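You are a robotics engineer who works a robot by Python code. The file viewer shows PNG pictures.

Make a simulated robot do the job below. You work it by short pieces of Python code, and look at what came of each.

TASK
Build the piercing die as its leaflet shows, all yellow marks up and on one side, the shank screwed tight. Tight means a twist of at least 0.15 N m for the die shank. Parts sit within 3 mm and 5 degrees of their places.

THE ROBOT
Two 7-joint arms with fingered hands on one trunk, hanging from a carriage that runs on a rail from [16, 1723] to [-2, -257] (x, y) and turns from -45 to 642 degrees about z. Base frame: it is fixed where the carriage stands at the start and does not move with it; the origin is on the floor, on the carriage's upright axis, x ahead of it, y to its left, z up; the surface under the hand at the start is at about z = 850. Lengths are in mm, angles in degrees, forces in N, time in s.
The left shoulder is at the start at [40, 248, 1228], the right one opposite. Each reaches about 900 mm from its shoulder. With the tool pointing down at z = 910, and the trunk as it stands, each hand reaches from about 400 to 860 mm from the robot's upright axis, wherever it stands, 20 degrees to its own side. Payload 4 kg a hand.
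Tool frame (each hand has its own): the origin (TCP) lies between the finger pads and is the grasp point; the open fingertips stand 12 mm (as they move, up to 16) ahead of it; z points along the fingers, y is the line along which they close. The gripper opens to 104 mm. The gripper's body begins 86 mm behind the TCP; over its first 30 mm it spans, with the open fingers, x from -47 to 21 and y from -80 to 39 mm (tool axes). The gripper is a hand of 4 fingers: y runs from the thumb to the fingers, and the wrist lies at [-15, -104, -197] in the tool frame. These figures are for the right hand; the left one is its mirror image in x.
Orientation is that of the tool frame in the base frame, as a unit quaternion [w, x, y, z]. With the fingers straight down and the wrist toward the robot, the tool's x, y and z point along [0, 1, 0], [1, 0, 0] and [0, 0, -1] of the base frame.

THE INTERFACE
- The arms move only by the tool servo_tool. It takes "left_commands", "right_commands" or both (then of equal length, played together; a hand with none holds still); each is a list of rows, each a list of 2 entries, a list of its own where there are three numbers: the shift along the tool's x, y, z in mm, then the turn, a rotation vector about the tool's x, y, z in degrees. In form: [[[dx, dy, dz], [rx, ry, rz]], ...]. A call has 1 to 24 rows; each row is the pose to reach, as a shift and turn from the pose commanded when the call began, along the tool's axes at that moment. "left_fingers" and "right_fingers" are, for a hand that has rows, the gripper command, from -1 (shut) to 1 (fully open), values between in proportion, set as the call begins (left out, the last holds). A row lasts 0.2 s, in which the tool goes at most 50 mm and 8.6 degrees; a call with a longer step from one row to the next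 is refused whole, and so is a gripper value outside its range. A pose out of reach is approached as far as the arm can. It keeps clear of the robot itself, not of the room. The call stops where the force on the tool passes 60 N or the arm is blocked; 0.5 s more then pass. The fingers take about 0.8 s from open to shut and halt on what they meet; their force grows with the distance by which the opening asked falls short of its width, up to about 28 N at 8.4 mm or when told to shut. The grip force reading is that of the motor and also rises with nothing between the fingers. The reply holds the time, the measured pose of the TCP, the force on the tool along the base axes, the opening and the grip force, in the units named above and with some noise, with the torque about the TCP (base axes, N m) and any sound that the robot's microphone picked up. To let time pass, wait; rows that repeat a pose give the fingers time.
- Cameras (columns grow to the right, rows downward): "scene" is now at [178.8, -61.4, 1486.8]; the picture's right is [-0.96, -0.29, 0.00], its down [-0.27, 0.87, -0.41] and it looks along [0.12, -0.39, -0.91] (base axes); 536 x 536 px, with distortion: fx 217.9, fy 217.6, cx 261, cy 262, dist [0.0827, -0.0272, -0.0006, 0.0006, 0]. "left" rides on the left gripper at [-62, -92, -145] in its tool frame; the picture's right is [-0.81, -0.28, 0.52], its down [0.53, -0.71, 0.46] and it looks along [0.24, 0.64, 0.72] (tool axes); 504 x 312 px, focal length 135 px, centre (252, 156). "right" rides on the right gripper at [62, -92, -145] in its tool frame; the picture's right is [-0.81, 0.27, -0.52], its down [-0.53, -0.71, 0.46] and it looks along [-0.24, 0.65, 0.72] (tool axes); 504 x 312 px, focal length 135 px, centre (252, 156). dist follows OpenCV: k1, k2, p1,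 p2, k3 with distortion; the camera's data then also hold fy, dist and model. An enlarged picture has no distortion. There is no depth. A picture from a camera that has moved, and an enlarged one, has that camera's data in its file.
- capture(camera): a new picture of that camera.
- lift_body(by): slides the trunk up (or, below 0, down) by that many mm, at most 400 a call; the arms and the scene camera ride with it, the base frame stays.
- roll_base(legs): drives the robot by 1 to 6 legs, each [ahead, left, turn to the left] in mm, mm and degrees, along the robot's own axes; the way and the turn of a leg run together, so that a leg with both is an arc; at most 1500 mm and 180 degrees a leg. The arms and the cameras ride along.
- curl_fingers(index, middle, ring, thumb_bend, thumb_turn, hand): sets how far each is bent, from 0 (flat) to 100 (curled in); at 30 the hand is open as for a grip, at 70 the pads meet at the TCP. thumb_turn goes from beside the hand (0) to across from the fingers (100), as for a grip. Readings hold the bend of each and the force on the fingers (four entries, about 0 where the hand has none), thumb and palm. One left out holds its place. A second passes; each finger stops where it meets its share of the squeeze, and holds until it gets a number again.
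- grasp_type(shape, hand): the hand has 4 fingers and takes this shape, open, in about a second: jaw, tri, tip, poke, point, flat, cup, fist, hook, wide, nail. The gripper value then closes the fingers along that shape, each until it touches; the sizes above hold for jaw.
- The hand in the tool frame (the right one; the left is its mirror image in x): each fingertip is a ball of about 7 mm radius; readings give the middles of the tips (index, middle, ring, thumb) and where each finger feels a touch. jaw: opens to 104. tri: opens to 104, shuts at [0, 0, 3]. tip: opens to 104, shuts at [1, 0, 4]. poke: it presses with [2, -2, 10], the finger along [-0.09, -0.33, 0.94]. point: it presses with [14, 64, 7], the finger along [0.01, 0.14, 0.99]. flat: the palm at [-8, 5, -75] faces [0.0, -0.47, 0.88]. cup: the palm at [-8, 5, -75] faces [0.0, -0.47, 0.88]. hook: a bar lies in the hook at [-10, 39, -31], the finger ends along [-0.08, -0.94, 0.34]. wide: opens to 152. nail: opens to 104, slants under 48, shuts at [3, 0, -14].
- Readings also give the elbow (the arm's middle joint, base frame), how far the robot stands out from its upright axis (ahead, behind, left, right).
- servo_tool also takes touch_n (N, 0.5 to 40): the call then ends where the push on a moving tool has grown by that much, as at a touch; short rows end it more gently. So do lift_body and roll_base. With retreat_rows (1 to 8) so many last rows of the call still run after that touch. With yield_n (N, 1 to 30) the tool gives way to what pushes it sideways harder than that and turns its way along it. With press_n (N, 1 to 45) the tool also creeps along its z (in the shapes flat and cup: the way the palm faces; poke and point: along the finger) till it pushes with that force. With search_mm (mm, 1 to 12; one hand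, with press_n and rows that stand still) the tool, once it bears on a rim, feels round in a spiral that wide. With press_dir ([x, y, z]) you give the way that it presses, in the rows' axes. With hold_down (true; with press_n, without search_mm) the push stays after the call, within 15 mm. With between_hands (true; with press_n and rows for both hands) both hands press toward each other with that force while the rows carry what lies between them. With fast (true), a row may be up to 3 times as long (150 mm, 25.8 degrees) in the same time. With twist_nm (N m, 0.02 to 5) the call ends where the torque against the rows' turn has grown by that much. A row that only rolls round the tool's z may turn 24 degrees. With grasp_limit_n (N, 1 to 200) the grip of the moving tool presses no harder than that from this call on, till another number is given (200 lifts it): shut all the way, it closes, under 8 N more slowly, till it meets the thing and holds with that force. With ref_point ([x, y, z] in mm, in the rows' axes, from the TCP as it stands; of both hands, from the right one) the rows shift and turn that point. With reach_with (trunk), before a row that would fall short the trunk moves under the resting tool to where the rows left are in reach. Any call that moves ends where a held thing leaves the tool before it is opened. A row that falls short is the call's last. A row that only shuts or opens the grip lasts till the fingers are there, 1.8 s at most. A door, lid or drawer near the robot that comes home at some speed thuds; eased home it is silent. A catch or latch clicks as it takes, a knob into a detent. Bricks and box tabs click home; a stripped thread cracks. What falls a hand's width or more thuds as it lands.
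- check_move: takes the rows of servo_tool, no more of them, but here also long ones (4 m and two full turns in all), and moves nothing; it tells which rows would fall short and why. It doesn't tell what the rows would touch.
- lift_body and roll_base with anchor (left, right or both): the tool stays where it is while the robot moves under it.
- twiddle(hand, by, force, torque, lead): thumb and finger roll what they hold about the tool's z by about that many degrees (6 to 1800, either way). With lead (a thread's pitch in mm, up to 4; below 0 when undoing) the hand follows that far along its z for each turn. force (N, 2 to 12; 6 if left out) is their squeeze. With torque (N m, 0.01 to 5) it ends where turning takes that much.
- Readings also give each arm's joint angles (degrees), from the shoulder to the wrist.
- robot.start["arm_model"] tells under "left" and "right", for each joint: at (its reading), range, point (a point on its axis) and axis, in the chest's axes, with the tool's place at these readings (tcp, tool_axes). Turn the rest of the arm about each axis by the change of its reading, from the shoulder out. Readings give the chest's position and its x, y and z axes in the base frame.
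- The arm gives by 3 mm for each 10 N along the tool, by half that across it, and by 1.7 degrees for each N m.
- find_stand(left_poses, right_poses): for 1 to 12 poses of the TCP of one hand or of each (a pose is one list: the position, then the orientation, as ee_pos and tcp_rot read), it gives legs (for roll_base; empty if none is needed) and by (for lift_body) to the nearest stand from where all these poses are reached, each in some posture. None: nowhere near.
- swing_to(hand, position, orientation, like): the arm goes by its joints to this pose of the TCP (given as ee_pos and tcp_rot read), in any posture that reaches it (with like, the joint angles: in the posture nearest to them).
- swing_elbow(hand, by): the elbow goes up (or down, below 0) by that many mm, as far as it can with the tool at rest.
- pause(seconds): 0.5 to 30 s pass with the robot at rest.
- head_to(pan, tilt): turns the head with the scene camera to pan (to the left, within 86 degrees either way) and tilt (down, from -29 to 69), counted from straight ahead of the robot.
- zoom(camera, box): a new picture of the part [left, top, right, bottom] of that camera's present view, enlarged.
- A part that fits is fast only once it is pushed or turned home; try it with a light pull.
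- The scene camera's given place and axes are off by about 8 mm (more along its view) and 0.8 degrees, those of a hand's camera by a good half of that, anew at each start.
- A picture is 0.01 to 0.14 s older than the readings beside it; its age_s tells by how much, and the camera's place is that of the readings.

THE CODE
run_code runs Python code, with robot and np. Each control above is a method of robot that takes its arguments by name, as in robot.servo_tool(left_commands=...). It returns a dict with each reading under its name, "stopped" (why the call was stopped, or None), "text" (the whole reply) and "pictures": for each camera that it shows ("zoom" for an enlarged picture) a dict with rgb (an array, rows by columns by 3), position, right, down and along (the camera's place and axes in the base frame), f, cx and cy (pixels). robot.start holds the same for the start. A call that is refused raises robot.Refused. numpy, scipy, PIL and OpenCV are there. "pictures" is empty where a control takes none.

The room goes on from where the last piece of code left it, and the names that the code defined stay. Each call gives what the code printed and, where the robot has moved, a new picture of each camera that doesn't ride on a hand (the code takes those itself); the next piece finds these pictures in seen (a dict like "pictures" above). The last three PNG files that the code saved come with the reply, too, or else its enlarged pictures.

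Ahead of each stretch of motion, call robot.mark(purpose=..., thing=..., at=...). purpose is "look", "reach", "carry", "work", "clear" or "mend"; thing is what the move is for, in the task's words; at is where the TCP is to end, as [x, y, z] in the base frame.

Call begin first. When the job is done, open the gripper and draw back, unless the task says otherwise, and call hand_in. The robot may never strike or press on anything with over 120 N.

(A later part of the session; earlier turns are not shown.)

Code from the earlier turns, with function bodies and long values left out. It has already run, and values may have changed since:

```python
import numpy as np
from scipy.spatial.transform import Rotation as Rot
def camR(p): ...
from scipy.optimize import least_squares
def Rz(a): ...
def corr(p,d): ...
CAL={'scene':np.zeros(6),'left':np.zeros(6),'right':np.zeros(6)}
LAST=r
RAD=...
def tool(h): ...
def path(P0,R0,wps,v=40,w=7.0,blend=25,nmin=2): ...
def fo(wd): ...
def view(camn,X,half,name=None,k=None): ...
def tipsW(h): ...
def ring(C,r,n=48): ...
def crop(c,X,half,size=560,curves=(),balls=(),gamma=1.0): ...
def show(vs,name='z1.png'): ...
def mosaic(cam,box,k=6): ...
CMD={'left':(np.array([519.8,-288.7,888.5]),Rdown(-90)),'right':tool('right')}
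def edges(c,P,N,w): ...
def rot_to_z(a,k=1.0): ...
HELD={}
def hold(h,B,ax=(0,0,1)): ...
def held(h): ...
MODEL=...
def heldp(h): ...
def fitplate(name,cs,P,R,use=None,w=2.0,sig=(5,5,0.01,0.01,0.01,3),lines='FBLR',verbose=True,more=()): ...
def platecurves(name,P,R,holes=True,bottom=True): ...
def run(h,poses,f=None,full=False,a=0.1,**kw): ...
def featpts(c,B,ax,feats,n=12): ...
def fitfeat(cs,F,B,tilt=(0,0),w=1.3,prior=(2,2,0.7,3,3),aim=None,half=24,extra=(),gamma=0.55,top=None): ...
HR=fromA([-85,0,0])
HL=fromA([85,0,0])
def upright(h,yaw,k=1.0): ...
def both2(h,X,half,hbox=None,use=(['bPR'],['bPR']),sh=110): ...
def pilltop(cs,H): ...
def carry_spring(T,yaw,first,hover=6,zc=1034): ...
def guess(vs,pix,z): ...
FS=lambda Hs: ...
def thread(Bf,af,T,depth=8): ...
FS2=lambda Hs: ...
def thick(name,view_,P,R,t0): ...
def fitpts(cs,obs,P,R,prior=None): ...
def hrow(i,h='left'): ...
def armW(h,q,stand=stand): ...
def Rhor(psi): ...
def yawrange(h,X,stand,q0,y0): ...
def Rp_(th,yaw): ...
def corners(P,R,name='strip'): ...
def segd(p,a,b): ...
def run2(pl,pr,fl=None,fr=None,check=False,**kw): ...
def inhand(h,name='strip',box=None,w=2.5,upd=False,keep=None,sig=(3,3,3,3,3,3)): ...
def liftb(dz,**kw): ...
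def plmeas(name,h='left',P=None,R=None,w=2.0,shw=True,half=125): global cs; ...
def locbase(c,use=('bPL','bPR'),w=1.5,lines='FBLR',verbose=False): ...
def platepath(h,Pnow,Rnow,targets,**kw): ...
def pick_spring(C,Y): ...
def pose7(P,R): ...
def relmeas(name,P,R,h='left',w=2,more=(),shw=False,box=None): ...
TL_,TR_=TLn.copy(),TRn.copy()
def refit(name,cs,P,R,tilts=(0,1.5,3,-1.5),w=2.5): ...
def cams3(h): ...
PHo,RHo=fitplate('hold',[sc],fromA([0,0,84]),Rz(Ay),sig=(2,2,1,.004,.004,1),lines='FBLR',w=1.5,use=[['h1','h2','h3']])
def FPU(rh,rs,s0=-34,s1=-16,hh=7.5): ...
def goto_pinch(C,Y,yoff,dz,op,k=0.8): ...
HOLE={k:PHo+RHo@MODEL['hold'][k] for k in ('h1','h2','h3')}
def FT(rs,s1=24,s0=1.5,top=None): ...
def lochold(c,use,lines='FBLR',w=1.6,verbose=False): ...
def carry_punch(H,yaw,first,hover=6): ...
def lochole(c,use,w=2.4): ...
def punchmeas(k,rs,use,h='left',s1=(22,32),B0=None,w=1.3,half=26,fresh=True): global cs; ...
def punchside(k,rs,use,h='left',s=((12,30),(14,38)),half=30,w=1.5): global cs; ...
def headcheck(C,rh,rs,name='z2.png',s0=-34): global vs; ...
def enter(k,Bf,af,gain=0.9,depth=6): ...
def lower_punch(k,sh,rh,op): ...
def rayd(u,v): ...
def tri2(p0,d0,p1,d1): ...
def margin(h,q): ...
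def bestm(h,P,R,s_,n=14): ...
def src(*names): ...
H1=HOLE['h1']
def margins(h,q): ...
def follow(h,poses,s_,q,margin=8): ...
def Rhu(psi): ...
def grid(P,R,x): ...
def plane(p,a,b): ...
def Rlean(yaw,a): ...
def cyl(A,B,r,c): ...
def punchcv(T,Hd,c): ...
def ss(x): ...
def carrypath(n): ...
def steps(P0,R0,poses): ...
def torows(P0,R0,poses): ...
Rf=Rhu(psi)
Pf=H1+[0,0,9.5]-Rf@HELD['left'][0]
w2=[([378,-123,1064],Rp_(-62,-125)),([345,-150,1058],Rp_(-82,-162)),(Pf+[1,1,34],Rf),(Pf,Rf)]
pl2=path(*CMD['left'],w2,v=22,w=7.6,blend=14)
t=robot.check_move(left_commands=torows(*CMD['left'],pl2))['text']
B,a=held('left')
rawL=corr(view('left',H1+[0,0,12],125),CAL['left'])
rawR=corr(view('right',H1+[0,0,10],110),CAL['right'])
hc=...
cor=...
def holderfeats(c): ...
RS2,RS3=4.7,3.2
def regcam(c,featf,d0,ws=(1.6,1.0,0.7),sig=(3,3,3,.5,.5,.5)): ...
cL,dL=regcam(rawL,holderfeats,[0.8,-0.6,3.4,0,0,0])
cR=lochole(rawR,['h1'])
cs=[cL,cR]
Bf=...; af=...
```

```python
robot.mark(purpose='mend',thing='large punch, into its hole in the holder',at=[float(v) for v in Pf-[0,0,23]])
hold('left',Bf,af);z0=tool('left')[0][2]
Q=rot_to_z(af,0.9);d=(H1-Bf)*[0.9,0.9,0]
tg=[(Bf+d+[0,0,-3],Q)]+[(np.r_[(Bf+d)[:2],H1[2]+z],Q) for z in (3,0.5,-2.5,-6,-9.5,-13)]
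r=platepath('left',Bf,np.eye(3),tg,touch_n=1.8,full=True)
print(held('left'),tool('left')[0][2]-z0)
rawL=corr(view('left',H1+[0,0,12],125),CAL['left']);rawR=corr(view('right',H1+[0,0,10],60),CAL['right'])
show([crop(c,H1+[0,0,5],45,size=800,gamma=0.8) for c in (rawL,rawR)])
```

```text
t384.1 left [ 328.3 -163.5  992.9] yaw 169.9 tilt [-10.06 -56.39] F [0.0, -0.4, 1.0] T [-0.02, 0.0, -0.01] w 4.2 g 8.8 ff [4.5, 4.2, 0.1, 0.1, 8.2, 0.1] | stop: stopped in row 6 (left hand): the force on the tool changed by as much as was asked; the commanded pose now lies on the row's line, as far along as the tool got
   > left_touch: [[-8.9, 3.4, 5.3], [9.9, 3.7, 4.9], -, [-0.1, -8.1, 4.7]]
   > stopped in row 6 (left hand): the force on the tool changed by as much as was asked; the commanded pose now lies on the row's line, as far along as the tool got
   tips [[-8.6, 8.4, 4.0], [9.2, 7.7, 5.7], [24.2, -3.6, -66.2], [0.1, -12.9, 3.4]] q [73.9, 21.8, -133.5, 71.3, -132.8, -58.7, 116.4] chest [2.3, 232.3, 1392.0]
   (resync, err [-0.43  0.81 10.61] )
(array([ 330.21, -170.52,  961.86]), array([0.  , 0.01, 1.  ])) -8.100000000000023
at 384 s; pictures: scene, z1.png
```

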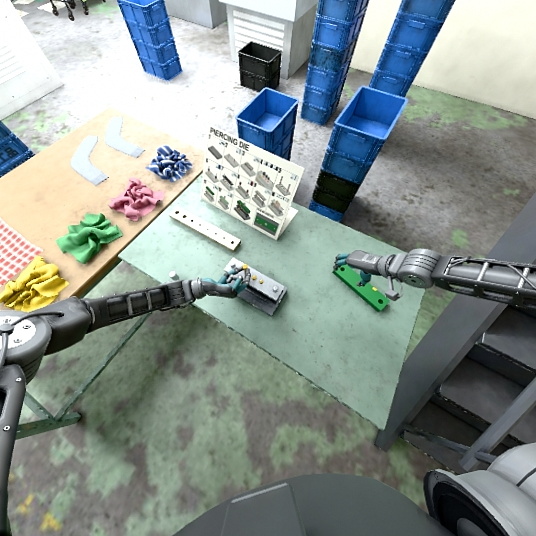

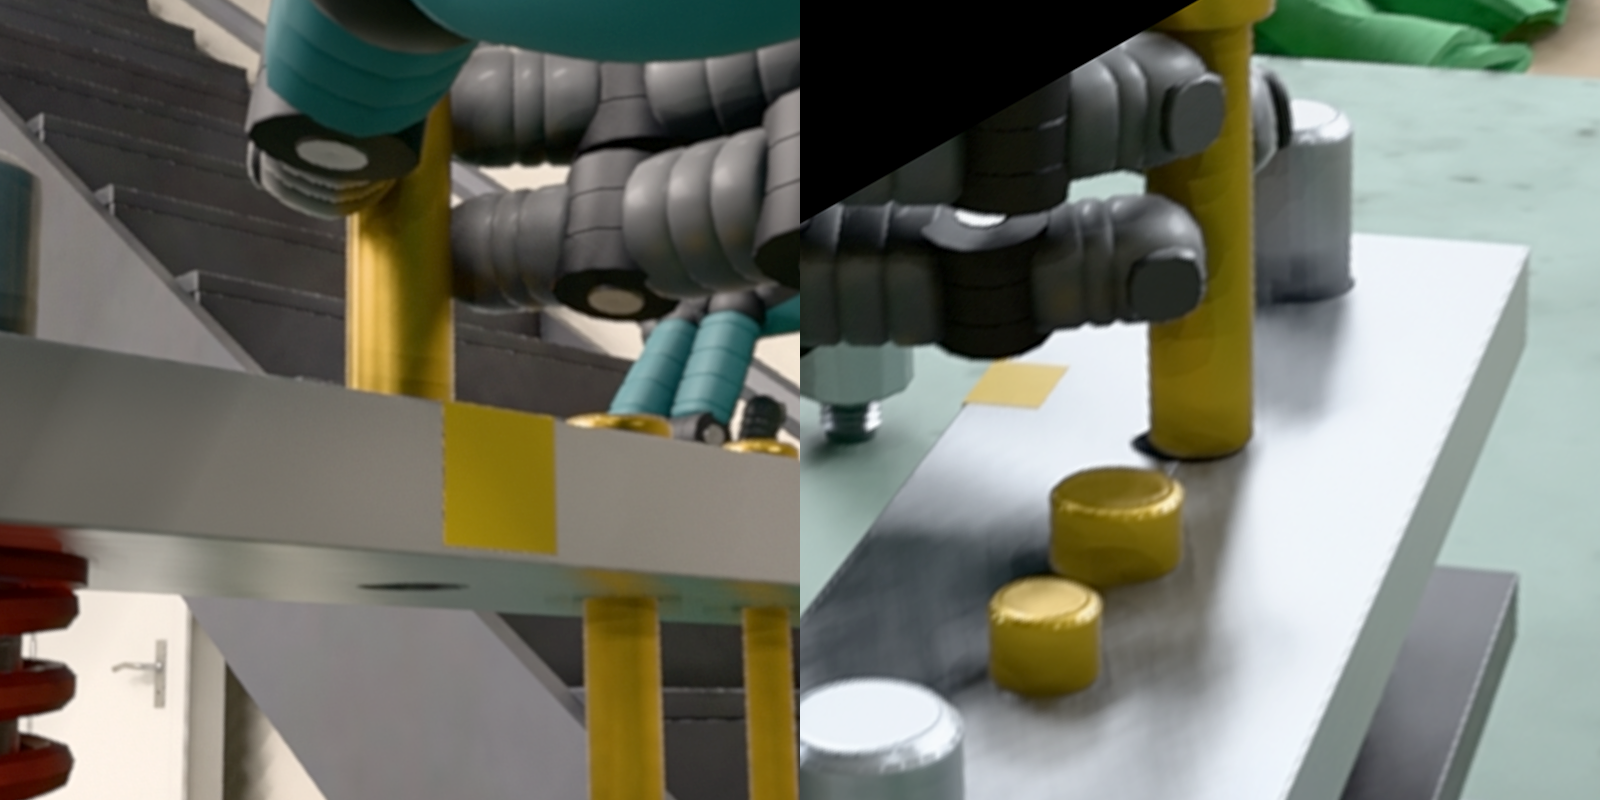

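```python
cL,dL=regcam(rawL,holderfeats,dL)
def headsR(c):
    F=[]
    for C,r_,z0,z1 in ((HOLE['h2'],6.8,962,966.5),(HOLE['h3'],5.3,962,966.5)):
        P,N,T,I=featpts(c,np.r_[C[:2],0.],np.array([0,0,1.]),[('side',1,r_,z0,z1),('side',-1,r_,z0,z1)],n=8)
        F.append((P[I==0],N[I==0],T[I==0]));F.append((P[I==1],N[I==1],T[I==1]))
    return F
q=dict(rawR);q['position']=rawR['position']+(cR['position']-cs[1]['position'])+[1.13,-0.93,0];cR2=q
Xf,af2=fitfeat([cL,cR2],[[('side',1,5.85,7,20),('side',-1,5.85,7,20)],[('side',1,5.7,1.5,13),('side',-1,5.7,1.5,13)]],H1+[0.5,-1.7,0],w=1.3,prior=(2,2,0.01,2,2),aim=H1+[0,0,8],half=24,extra=[ring(H1,6.1)])
print(Xf-H1)
```

```text
cam shift [-0.08 -0.93  0.83 -0.59  0.05  0.35] res [-0.05, -0.06, -0.1, -0.18, -0.01, 0.03, -0.23, 0.02, -0.15, -0.01, 0.12, 0.24, -0.16, 0.0, 0.02, -0.06]
fit bottom [ 329.76 -170.53  961.05] tilt [1.09 0.67] moved [-0.25  0.44 -0.  ] n [17, 24] med 0.12
[ 0.25 -1.26 -0.  ]
at 384 s; pictures: z1.png
```

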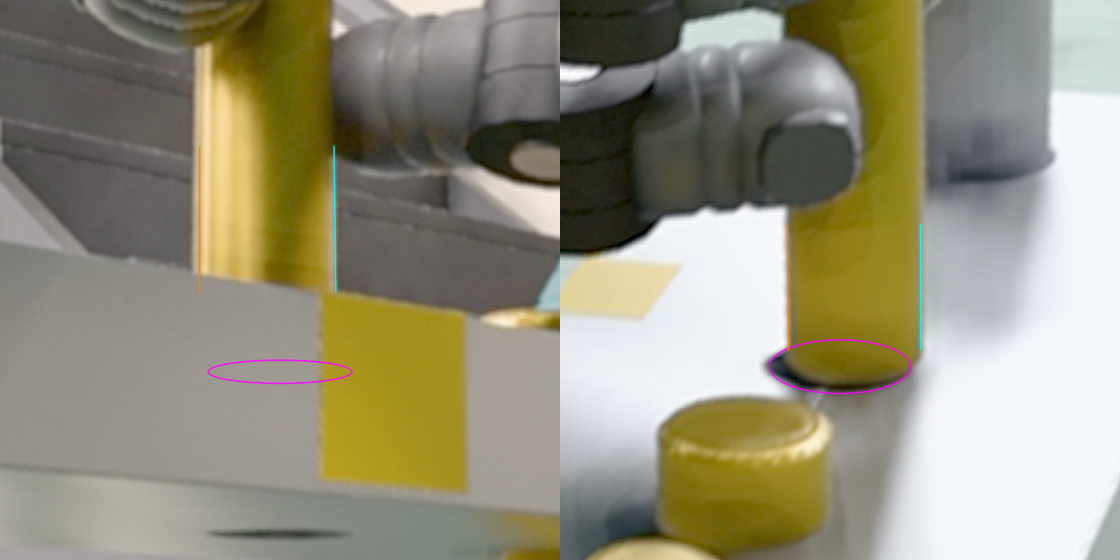

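```python
P,R=CMD['left'];z0=tool('left')[0][2];sh=np.array([-0.35,1.1,0])
poses=[(P+sh+[0,0,dz],R) for dz in (0.4,-0.8,-2.5,-5,-8,-11,-13.5)]
r=run('left',poses,touch_n=2.2,a=0,full=True)
print('dz',tool('left')[0][2]-z0)
rawL=corr(view('left',H1+[0,0,12],125),CAL['left']);rawR=corr(view('right',H1+[0,0,10],60),CAL['right'])
show([crop(c,H1+[0,0,0],45,size=800,gamma=0.8) for c in (rawL,rawR)])
```

```text
t385.9 left [ 329.7 -162.3  978.4] yaw 169.9 tilt [-10.06 -56.39] F [-0.6, 0.9, 0.8] T [-0.03, 0.02, -0.01] w 4.1 g 8.9 ff [4.9, 4.2, 0.1, 0.1, 7.9, 0.1] | stop: None
   > left_touch: [[-9.3, 3.6, 5.1], [8.6, 3.1, 4.5], -, [-1.1, -8.1, 5.6]]
   tips [[-8.6, 8.4, 4.0], [9.2, 7.7, 5.7], [24.2, -3.6, -66.2], [-0.6, -13.1, 2.6]] q [70.5, 21.9, -130.6, 68.4, -136.3, -58.8, 117.7] chest [1.2, 231.2, 1391.4]
   err [ 1.75  0.1  -1.  ]
dz -14.5
at 386 s; pictures: scene, z1.png
```

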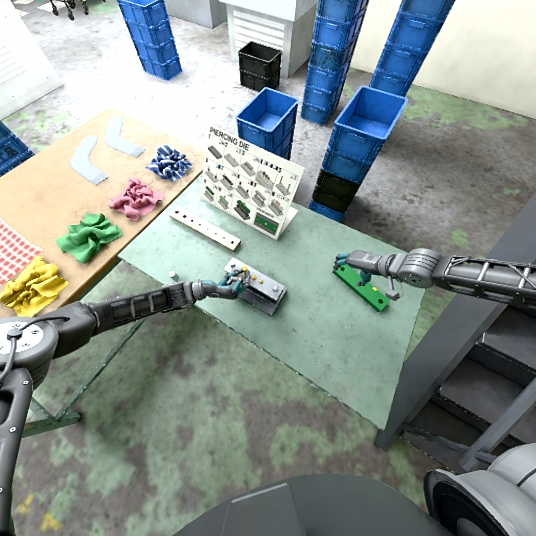

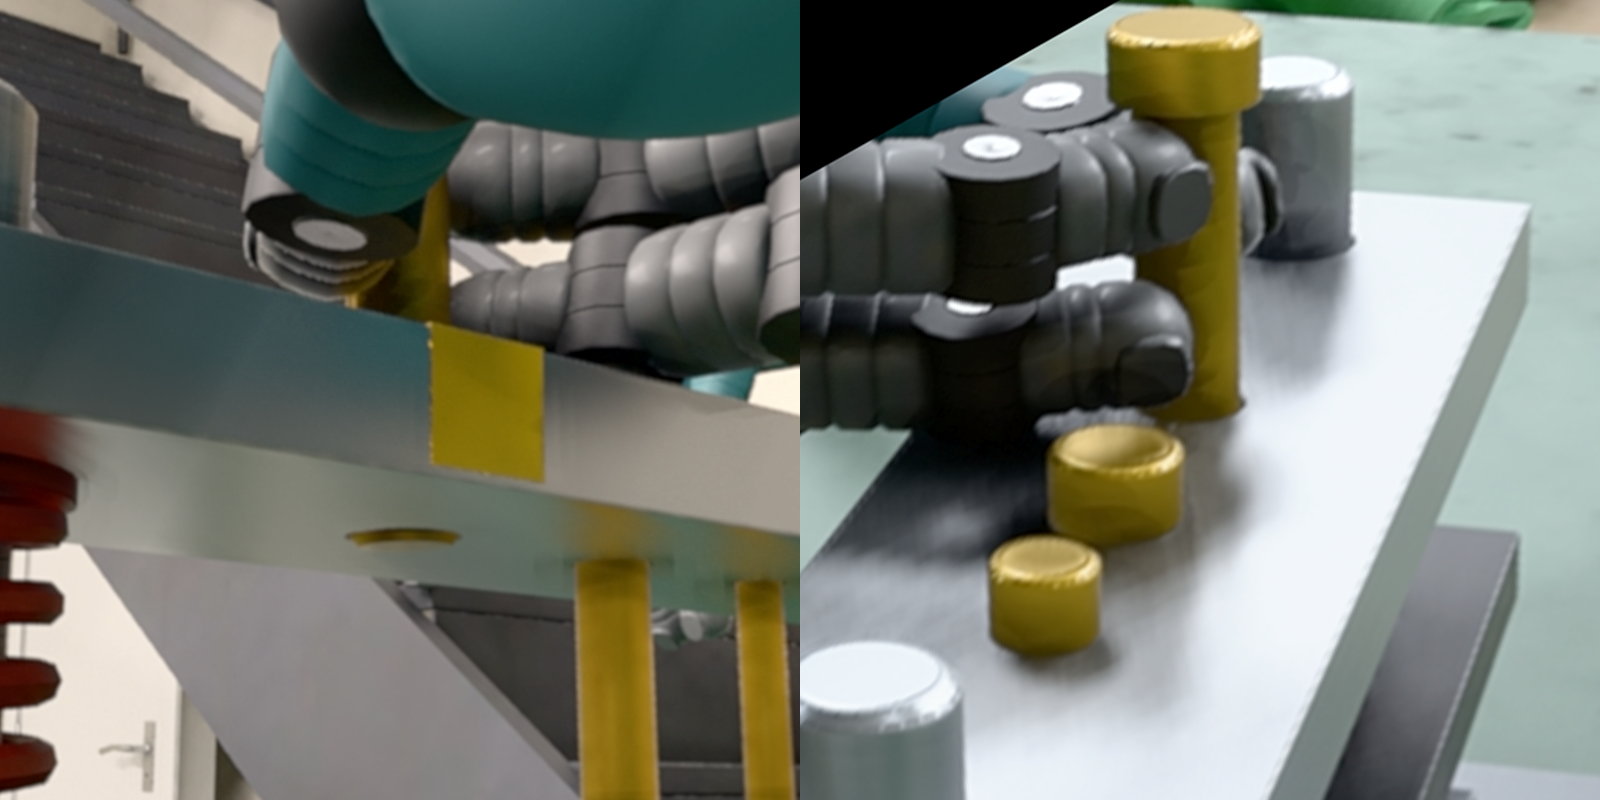

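```python
P,R=CMD['left']
r=run('left',[(P+[2.0,-0.3,1.5],R),(P+[2.6,-0.4,3],R)],f=fo(21),a=0,full=True)
print(r.get('heard'))
rawL=corr(view('left',H1+[0,0,-12],125),CAL['left']);rawR=corr(view('right',H1+[0,0,10],60),CAL['right'])
show([crop(rawL,H1+[-10,0,-20],55,size=800,gamma=0.8),crop(rawR,H1+[0,0,0],45,size=800,gamma=0.8)])
```

```text
t386.8 left [ 332.9 -163.4  980.8] yaw 169.9 tilt [-10.06 -56.39] F [0.0, -0.3, 0.0] T [-0.01, 0.0, 0.01] w 21.6 g 0.0 ff [0.0, 0.0, 0.0, 0.0, 0.1, 0.0] | stop: None
   tips [[-9.8, 18.8, 4.6], [9.9, 18.6, 4.4], [25.0, -4.8, -62.5], [-1.8, -19.8, 3.1]] q [71.0, 22.2, -130.7, 68.6, -136.3, -58.9, 118.1] chest [1.3, 231.1, 1391.4]
   err [ 2.35 -0.6  -1.6 ]
None
at 387 s; pictures: scene, z1.png
```

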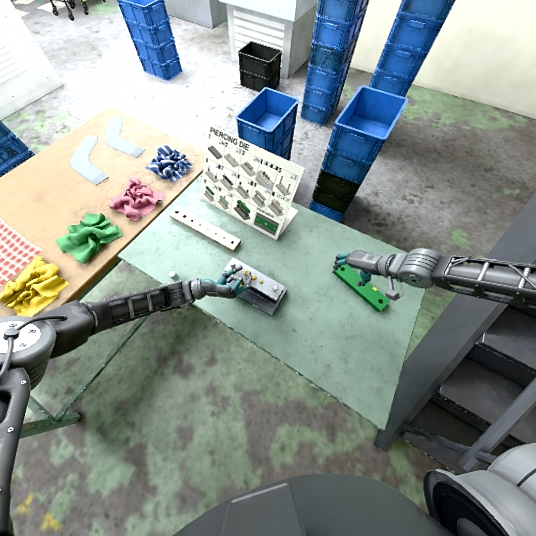

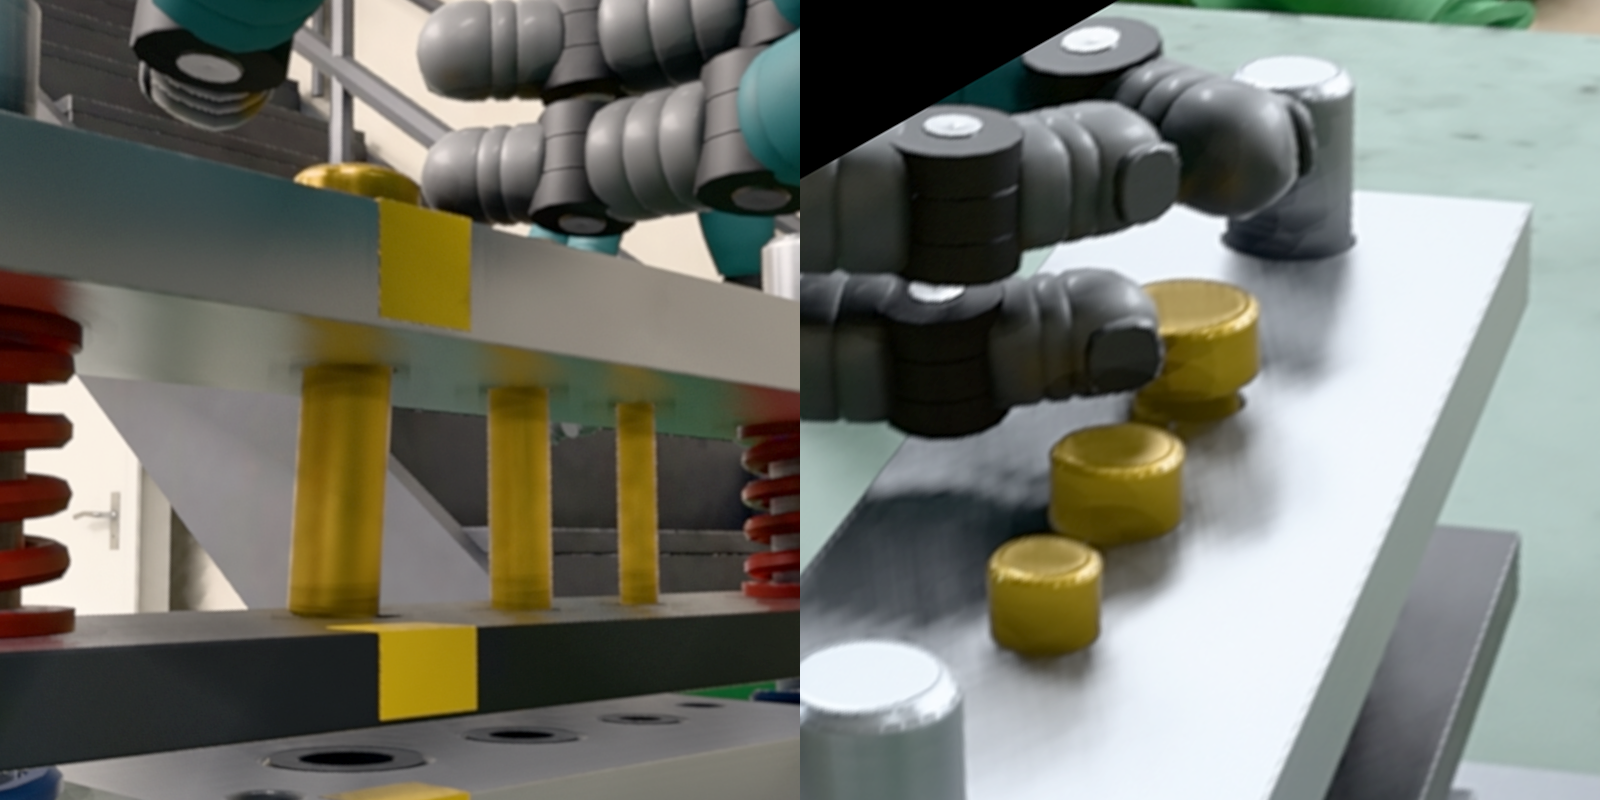

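```python
def holderfeats2(c):
    F=holderfeats(c);return [F[i] for i in (0,2,3,4,5,6,7,8,9,12,13,14,15)]
RS2,RS3=4.45,3.1
cL,dL=regcam(rawL,holderfeats2,dL)
q=dict(rawR);q['position']=rawR['position']+[1.13,-0.93,0];cR2=q
print(HOLE['st1'],H1)
S1=np.r_[H1[:2],915.2]
Bf,af=fitfeat([cL,cR2],[[('side',1,5.85,2,28),('side',-1,5.85,2,28)],[('side',1,8.3,51,56),('side',1,5.7,46.8,48)]],S1+[1.4,-1.2,0],tilt=(-2,1.5),w=1.3,prior=(2,2,0.01,3,3),aim=H1+[0,0,-18],half=40,extra=[ring(H1,6.1),ring(S1,6.4),ring(H1-[0,0,14],6.1)])
print(Bf-S1, Bf+af*39/af[2]-H1)
cSc=corr(view('scene',H1,50),CAL['scene'])
show([crop(cL,S1+[0,0,3],16,size=640,gamma=0.5),crop(cR2,H1+[0,0,4],16,size=640,gamma=1.0,curves=[ring(H1,6.1),ring(H1+[0,0,11.3],8.2)]),crop(cSc,H1+[0,0,-10],40,size=640,gamma=0.8,curves=[ring(H1+[0,0,11.3],8.2),ring(HOLE['h2']+[0,0,7.5],6.8),ring(HOLE['h3']+[0,0,7.5],5.3)])],'z2.png')
print(tipsW('left'))
```

```text
cam shift [-0.62 -0.79  2.62 -0.32 -0.1   0.26] res [-0.03, -0.08, -0.1, -0.02, -0.04, -0.11, 0.02, 0.01, 0.48, 0.04, 0.34, 0.08, 0.06]
Traceback (most recent call last):
  File "code240", line 6, in <module>
    print(HOLE['st1'],H1)
          ~~~~^^^^^^^
KeyError: 'st1'
at 387 s; pictures: none, as the robot has not moved
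```

```python
S1=np.r_[H1[:2],915.2]
Bf,af=fitfeat([cL,cR2],[[('side',1,5.85,2,28),('side',-1,5.85,2,28)],[('side',1,8.3,51,56),('side',1,5.7,46.8,48)]],S1+[1.4,-1.2,0],tilt=(-2,1.5),w=1.3,prior=(2,2,0.01,3,3),aim=H1+[0,0,-18],half=40,extra=[ring(H1,6.1),ring(S1,6.4),ring(H1-[0,0,14],6.1)])
print(Bf-S1, Bf+af*39/af[2]-H1)
cSc=corr(view('scene',H1,50),CAL['scene'])
show([crop(cL,S1+[0,0,3],16,size=640,gamma=0.5),crop(cR2,H1+[0,0,4],16,size=640,gamma=1.0,curves=[ring(H1,6.1),ring(H1+[0,0,11.3],8.2)]),crop(cSc,H1+[0,0,-10],40,size=640,gamma=0.8,curves=[ring(H1+[0,0,11.3],8.2),ring(HOLE['h2']+[0,0,7.5],6.8),ring(HOLE['h3']+[0,0,7.5],5.3)])],'z2.png')
print(tipsW('left'))
```

```text
fit bottom [ 329.23 -173.07  915.2 ] tilt [-0.85  4.5 ] moved [-1.68 -2.6   0.  ] n [24, 21] med 0.09
[-0.28 -3.8   0.  ] [-0.86 -0.73 -6.85]
[[ 313.45 -164.39  971.24]
 [ 313.96 -164.72  990.93]
 [ 348.94 -103.36 1007.11]
 [ 351.82 -169.87  978.57]]
at 387 s; pictures: z1.png, z2.png
```

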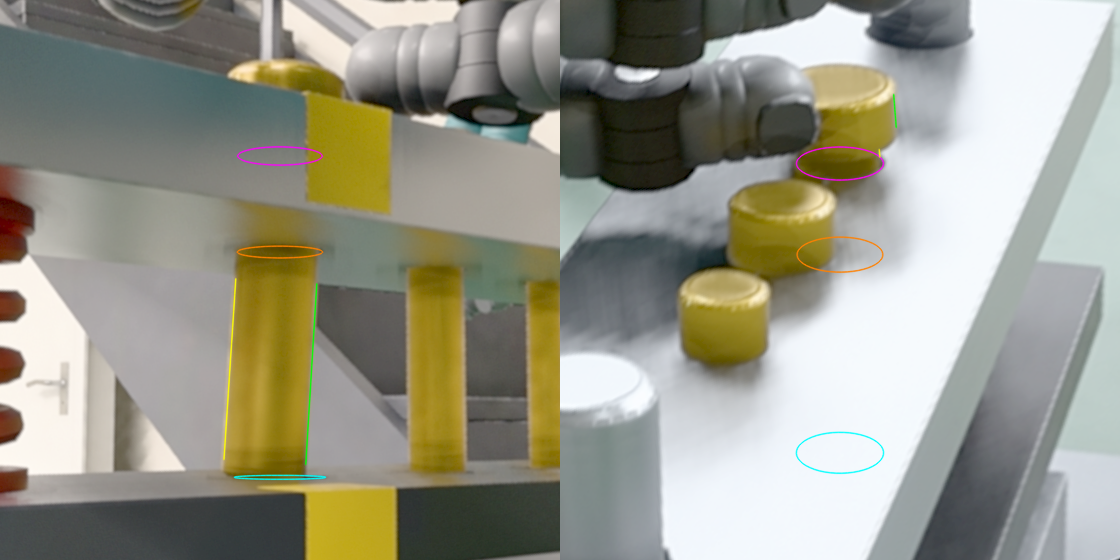

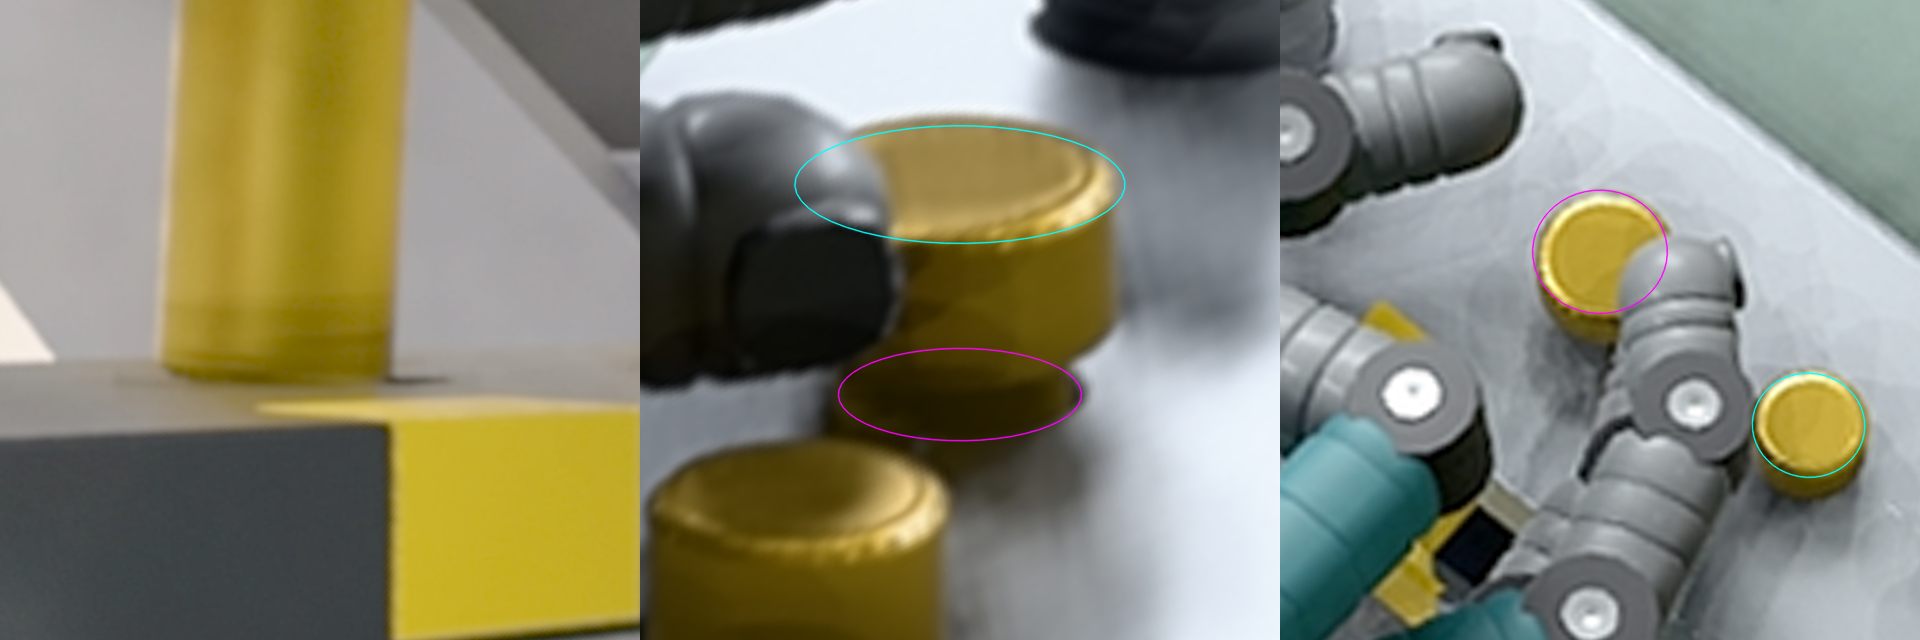

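```python
robot.mark(purpose='mend',thing='large punch (ease its head upright so that the tip enters the stripper)',at=[float(v) for v in tool('left')[0]+[3.8,-1.4,-4.5]])
P,R=CMD['left'];u=np.array([np.cos(np.radians(-21)),np.sin(np.radians(-21)),0])
poses=[(P+[0,0,-2.2],R),(P+[0,0,-4.2],R)]+[(P+[0,0,-4.2]+u*0.36*(i+1),R) for i in range(9)]
r=run('left',poses,touch_n=2.2,a=0,full=True)
def lookp():
    global rawL,rawR
    rawL=corr(view('left',H1+[0,0,-12],125),CAL['left']);rawR=corr(view('right',H1+[0,0,10],60),CAL['right'])
    show([crop(rawL,H1+[-10,0,-20],55,size=800,gamma=0.8),crop(rawR,H1+[0,0,0],35,size=800,gamma=0.8)])
lookp()
```

```text
t389.3 left [ 333.  -164.9  979.5] yaw 169.9 tilt [-10.06 -56.39] F [0.0, 0.0, 0.7] T [-0.02, -0.02, 0.0] w 20.8 g 0.1 ff [0.0, 0.0, 0.0, 0.0, 0.0, 0.1] | stop: None
   tips [[-9.3, 18.1, 4.4], [8.9, 18.3, 3.9], [24.8, -7.1, -56.7], [0.4, -19.3, 3.1]] q [70.6, 21.7, -130.7, 67.4, -136.4, -59.4, 118.3] chest [1.3, 231.1, 1391.4]
   err [-0.57 -0.94  1.3 ]
at 389 s; pictures: scene, z1.png
```

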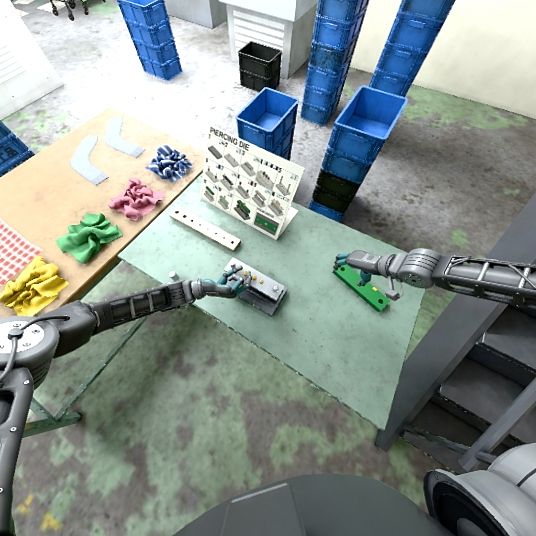

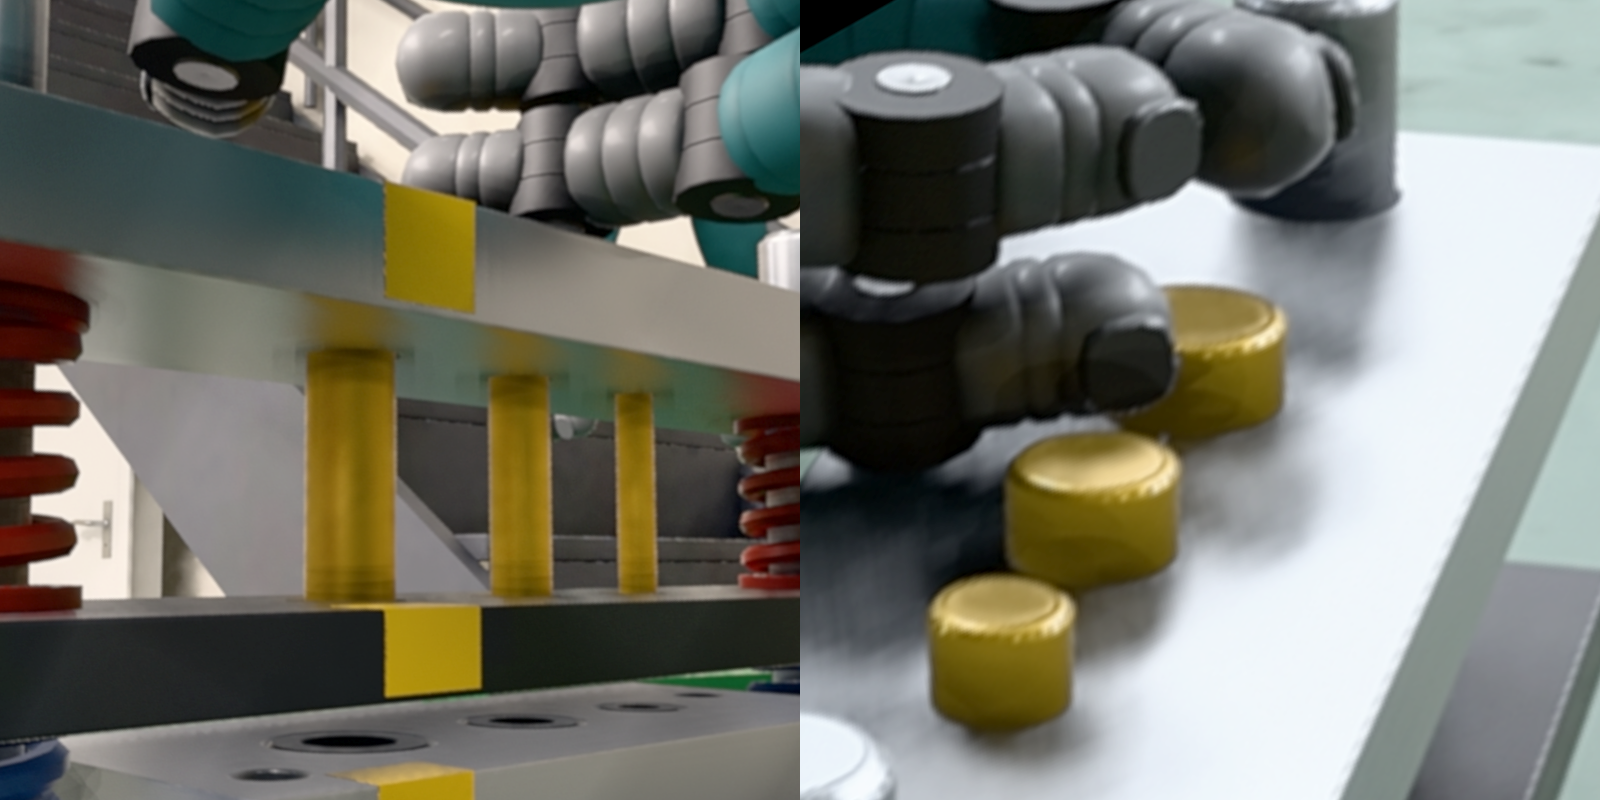

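```python
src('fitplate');print(MODEL['green'])
PGv=np.array([-39.8,-380.7,874.9])
cg=[corr(mosaic('right',[100,90,400,312],k=4),CAL['right']),corr(view('scene',PGv,130),CAL['scene'])]
RG0=Rz(162.45)
Pn,Rn=fitplate('green',cg[1:],PGv,RG0,sig=(3,3,0.3,.1,.1,2),lines='FBLR',w=2)
show([crop(c,PGv,125,size=900,curves=platecurves('green',Pn,Rn),gamma=0.7) for c in cg])
cl=view('scene',np.array([540,-440,920.]),230)
show([crop(cl,np.array([560,-430,905.]),215,size=1600)],'z2.png')
```

```text
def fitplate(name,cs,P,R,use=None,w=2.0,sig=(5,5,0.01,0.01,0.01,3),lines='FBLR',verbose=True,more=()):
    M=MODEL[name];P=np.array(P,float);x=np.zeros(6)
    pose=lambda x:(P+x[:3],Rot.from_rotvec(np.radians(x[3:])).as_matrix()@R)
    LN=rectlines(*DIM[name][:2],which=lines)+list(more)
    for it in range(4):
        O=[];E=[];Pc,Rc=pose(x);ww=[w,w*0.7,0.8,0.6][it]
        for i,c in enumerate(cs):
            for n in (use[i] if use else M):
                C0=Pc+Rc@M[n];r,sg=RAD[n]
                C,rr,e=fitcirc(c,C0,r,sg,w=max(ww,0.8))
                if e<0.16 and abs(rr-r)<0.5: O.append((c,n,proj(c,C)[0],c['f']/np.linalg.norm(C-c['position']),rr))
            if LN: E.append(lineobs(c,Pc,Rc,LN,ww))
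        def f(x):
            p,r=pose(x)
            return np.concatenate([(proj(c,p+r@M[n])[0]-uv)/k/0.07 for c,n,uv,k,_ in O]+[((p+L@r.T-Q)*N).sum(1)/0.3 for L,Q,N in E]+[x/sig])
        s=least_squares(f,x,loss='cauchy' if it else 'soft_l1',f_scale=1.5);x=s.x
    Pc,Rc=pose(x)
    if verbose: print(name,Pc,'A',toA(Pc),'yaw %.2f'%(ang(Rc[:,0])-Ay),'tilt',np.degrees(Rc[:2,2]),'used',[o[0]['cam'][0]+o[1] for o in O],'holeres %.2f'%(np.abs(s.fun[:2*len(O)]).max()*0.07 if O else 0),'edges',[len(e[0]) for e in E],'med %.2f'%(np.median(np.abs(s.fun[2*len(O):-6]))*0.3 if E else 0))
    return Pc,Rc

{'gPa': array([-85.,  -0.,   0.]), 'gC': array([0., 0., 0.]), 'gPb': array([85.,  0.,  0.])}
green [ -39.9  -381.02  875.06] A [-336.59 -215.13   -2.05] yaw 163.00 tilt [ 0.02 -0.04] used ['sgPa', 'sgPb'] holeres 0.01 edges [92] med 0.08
at 389 s; pictures: z1.png, z2.png
```

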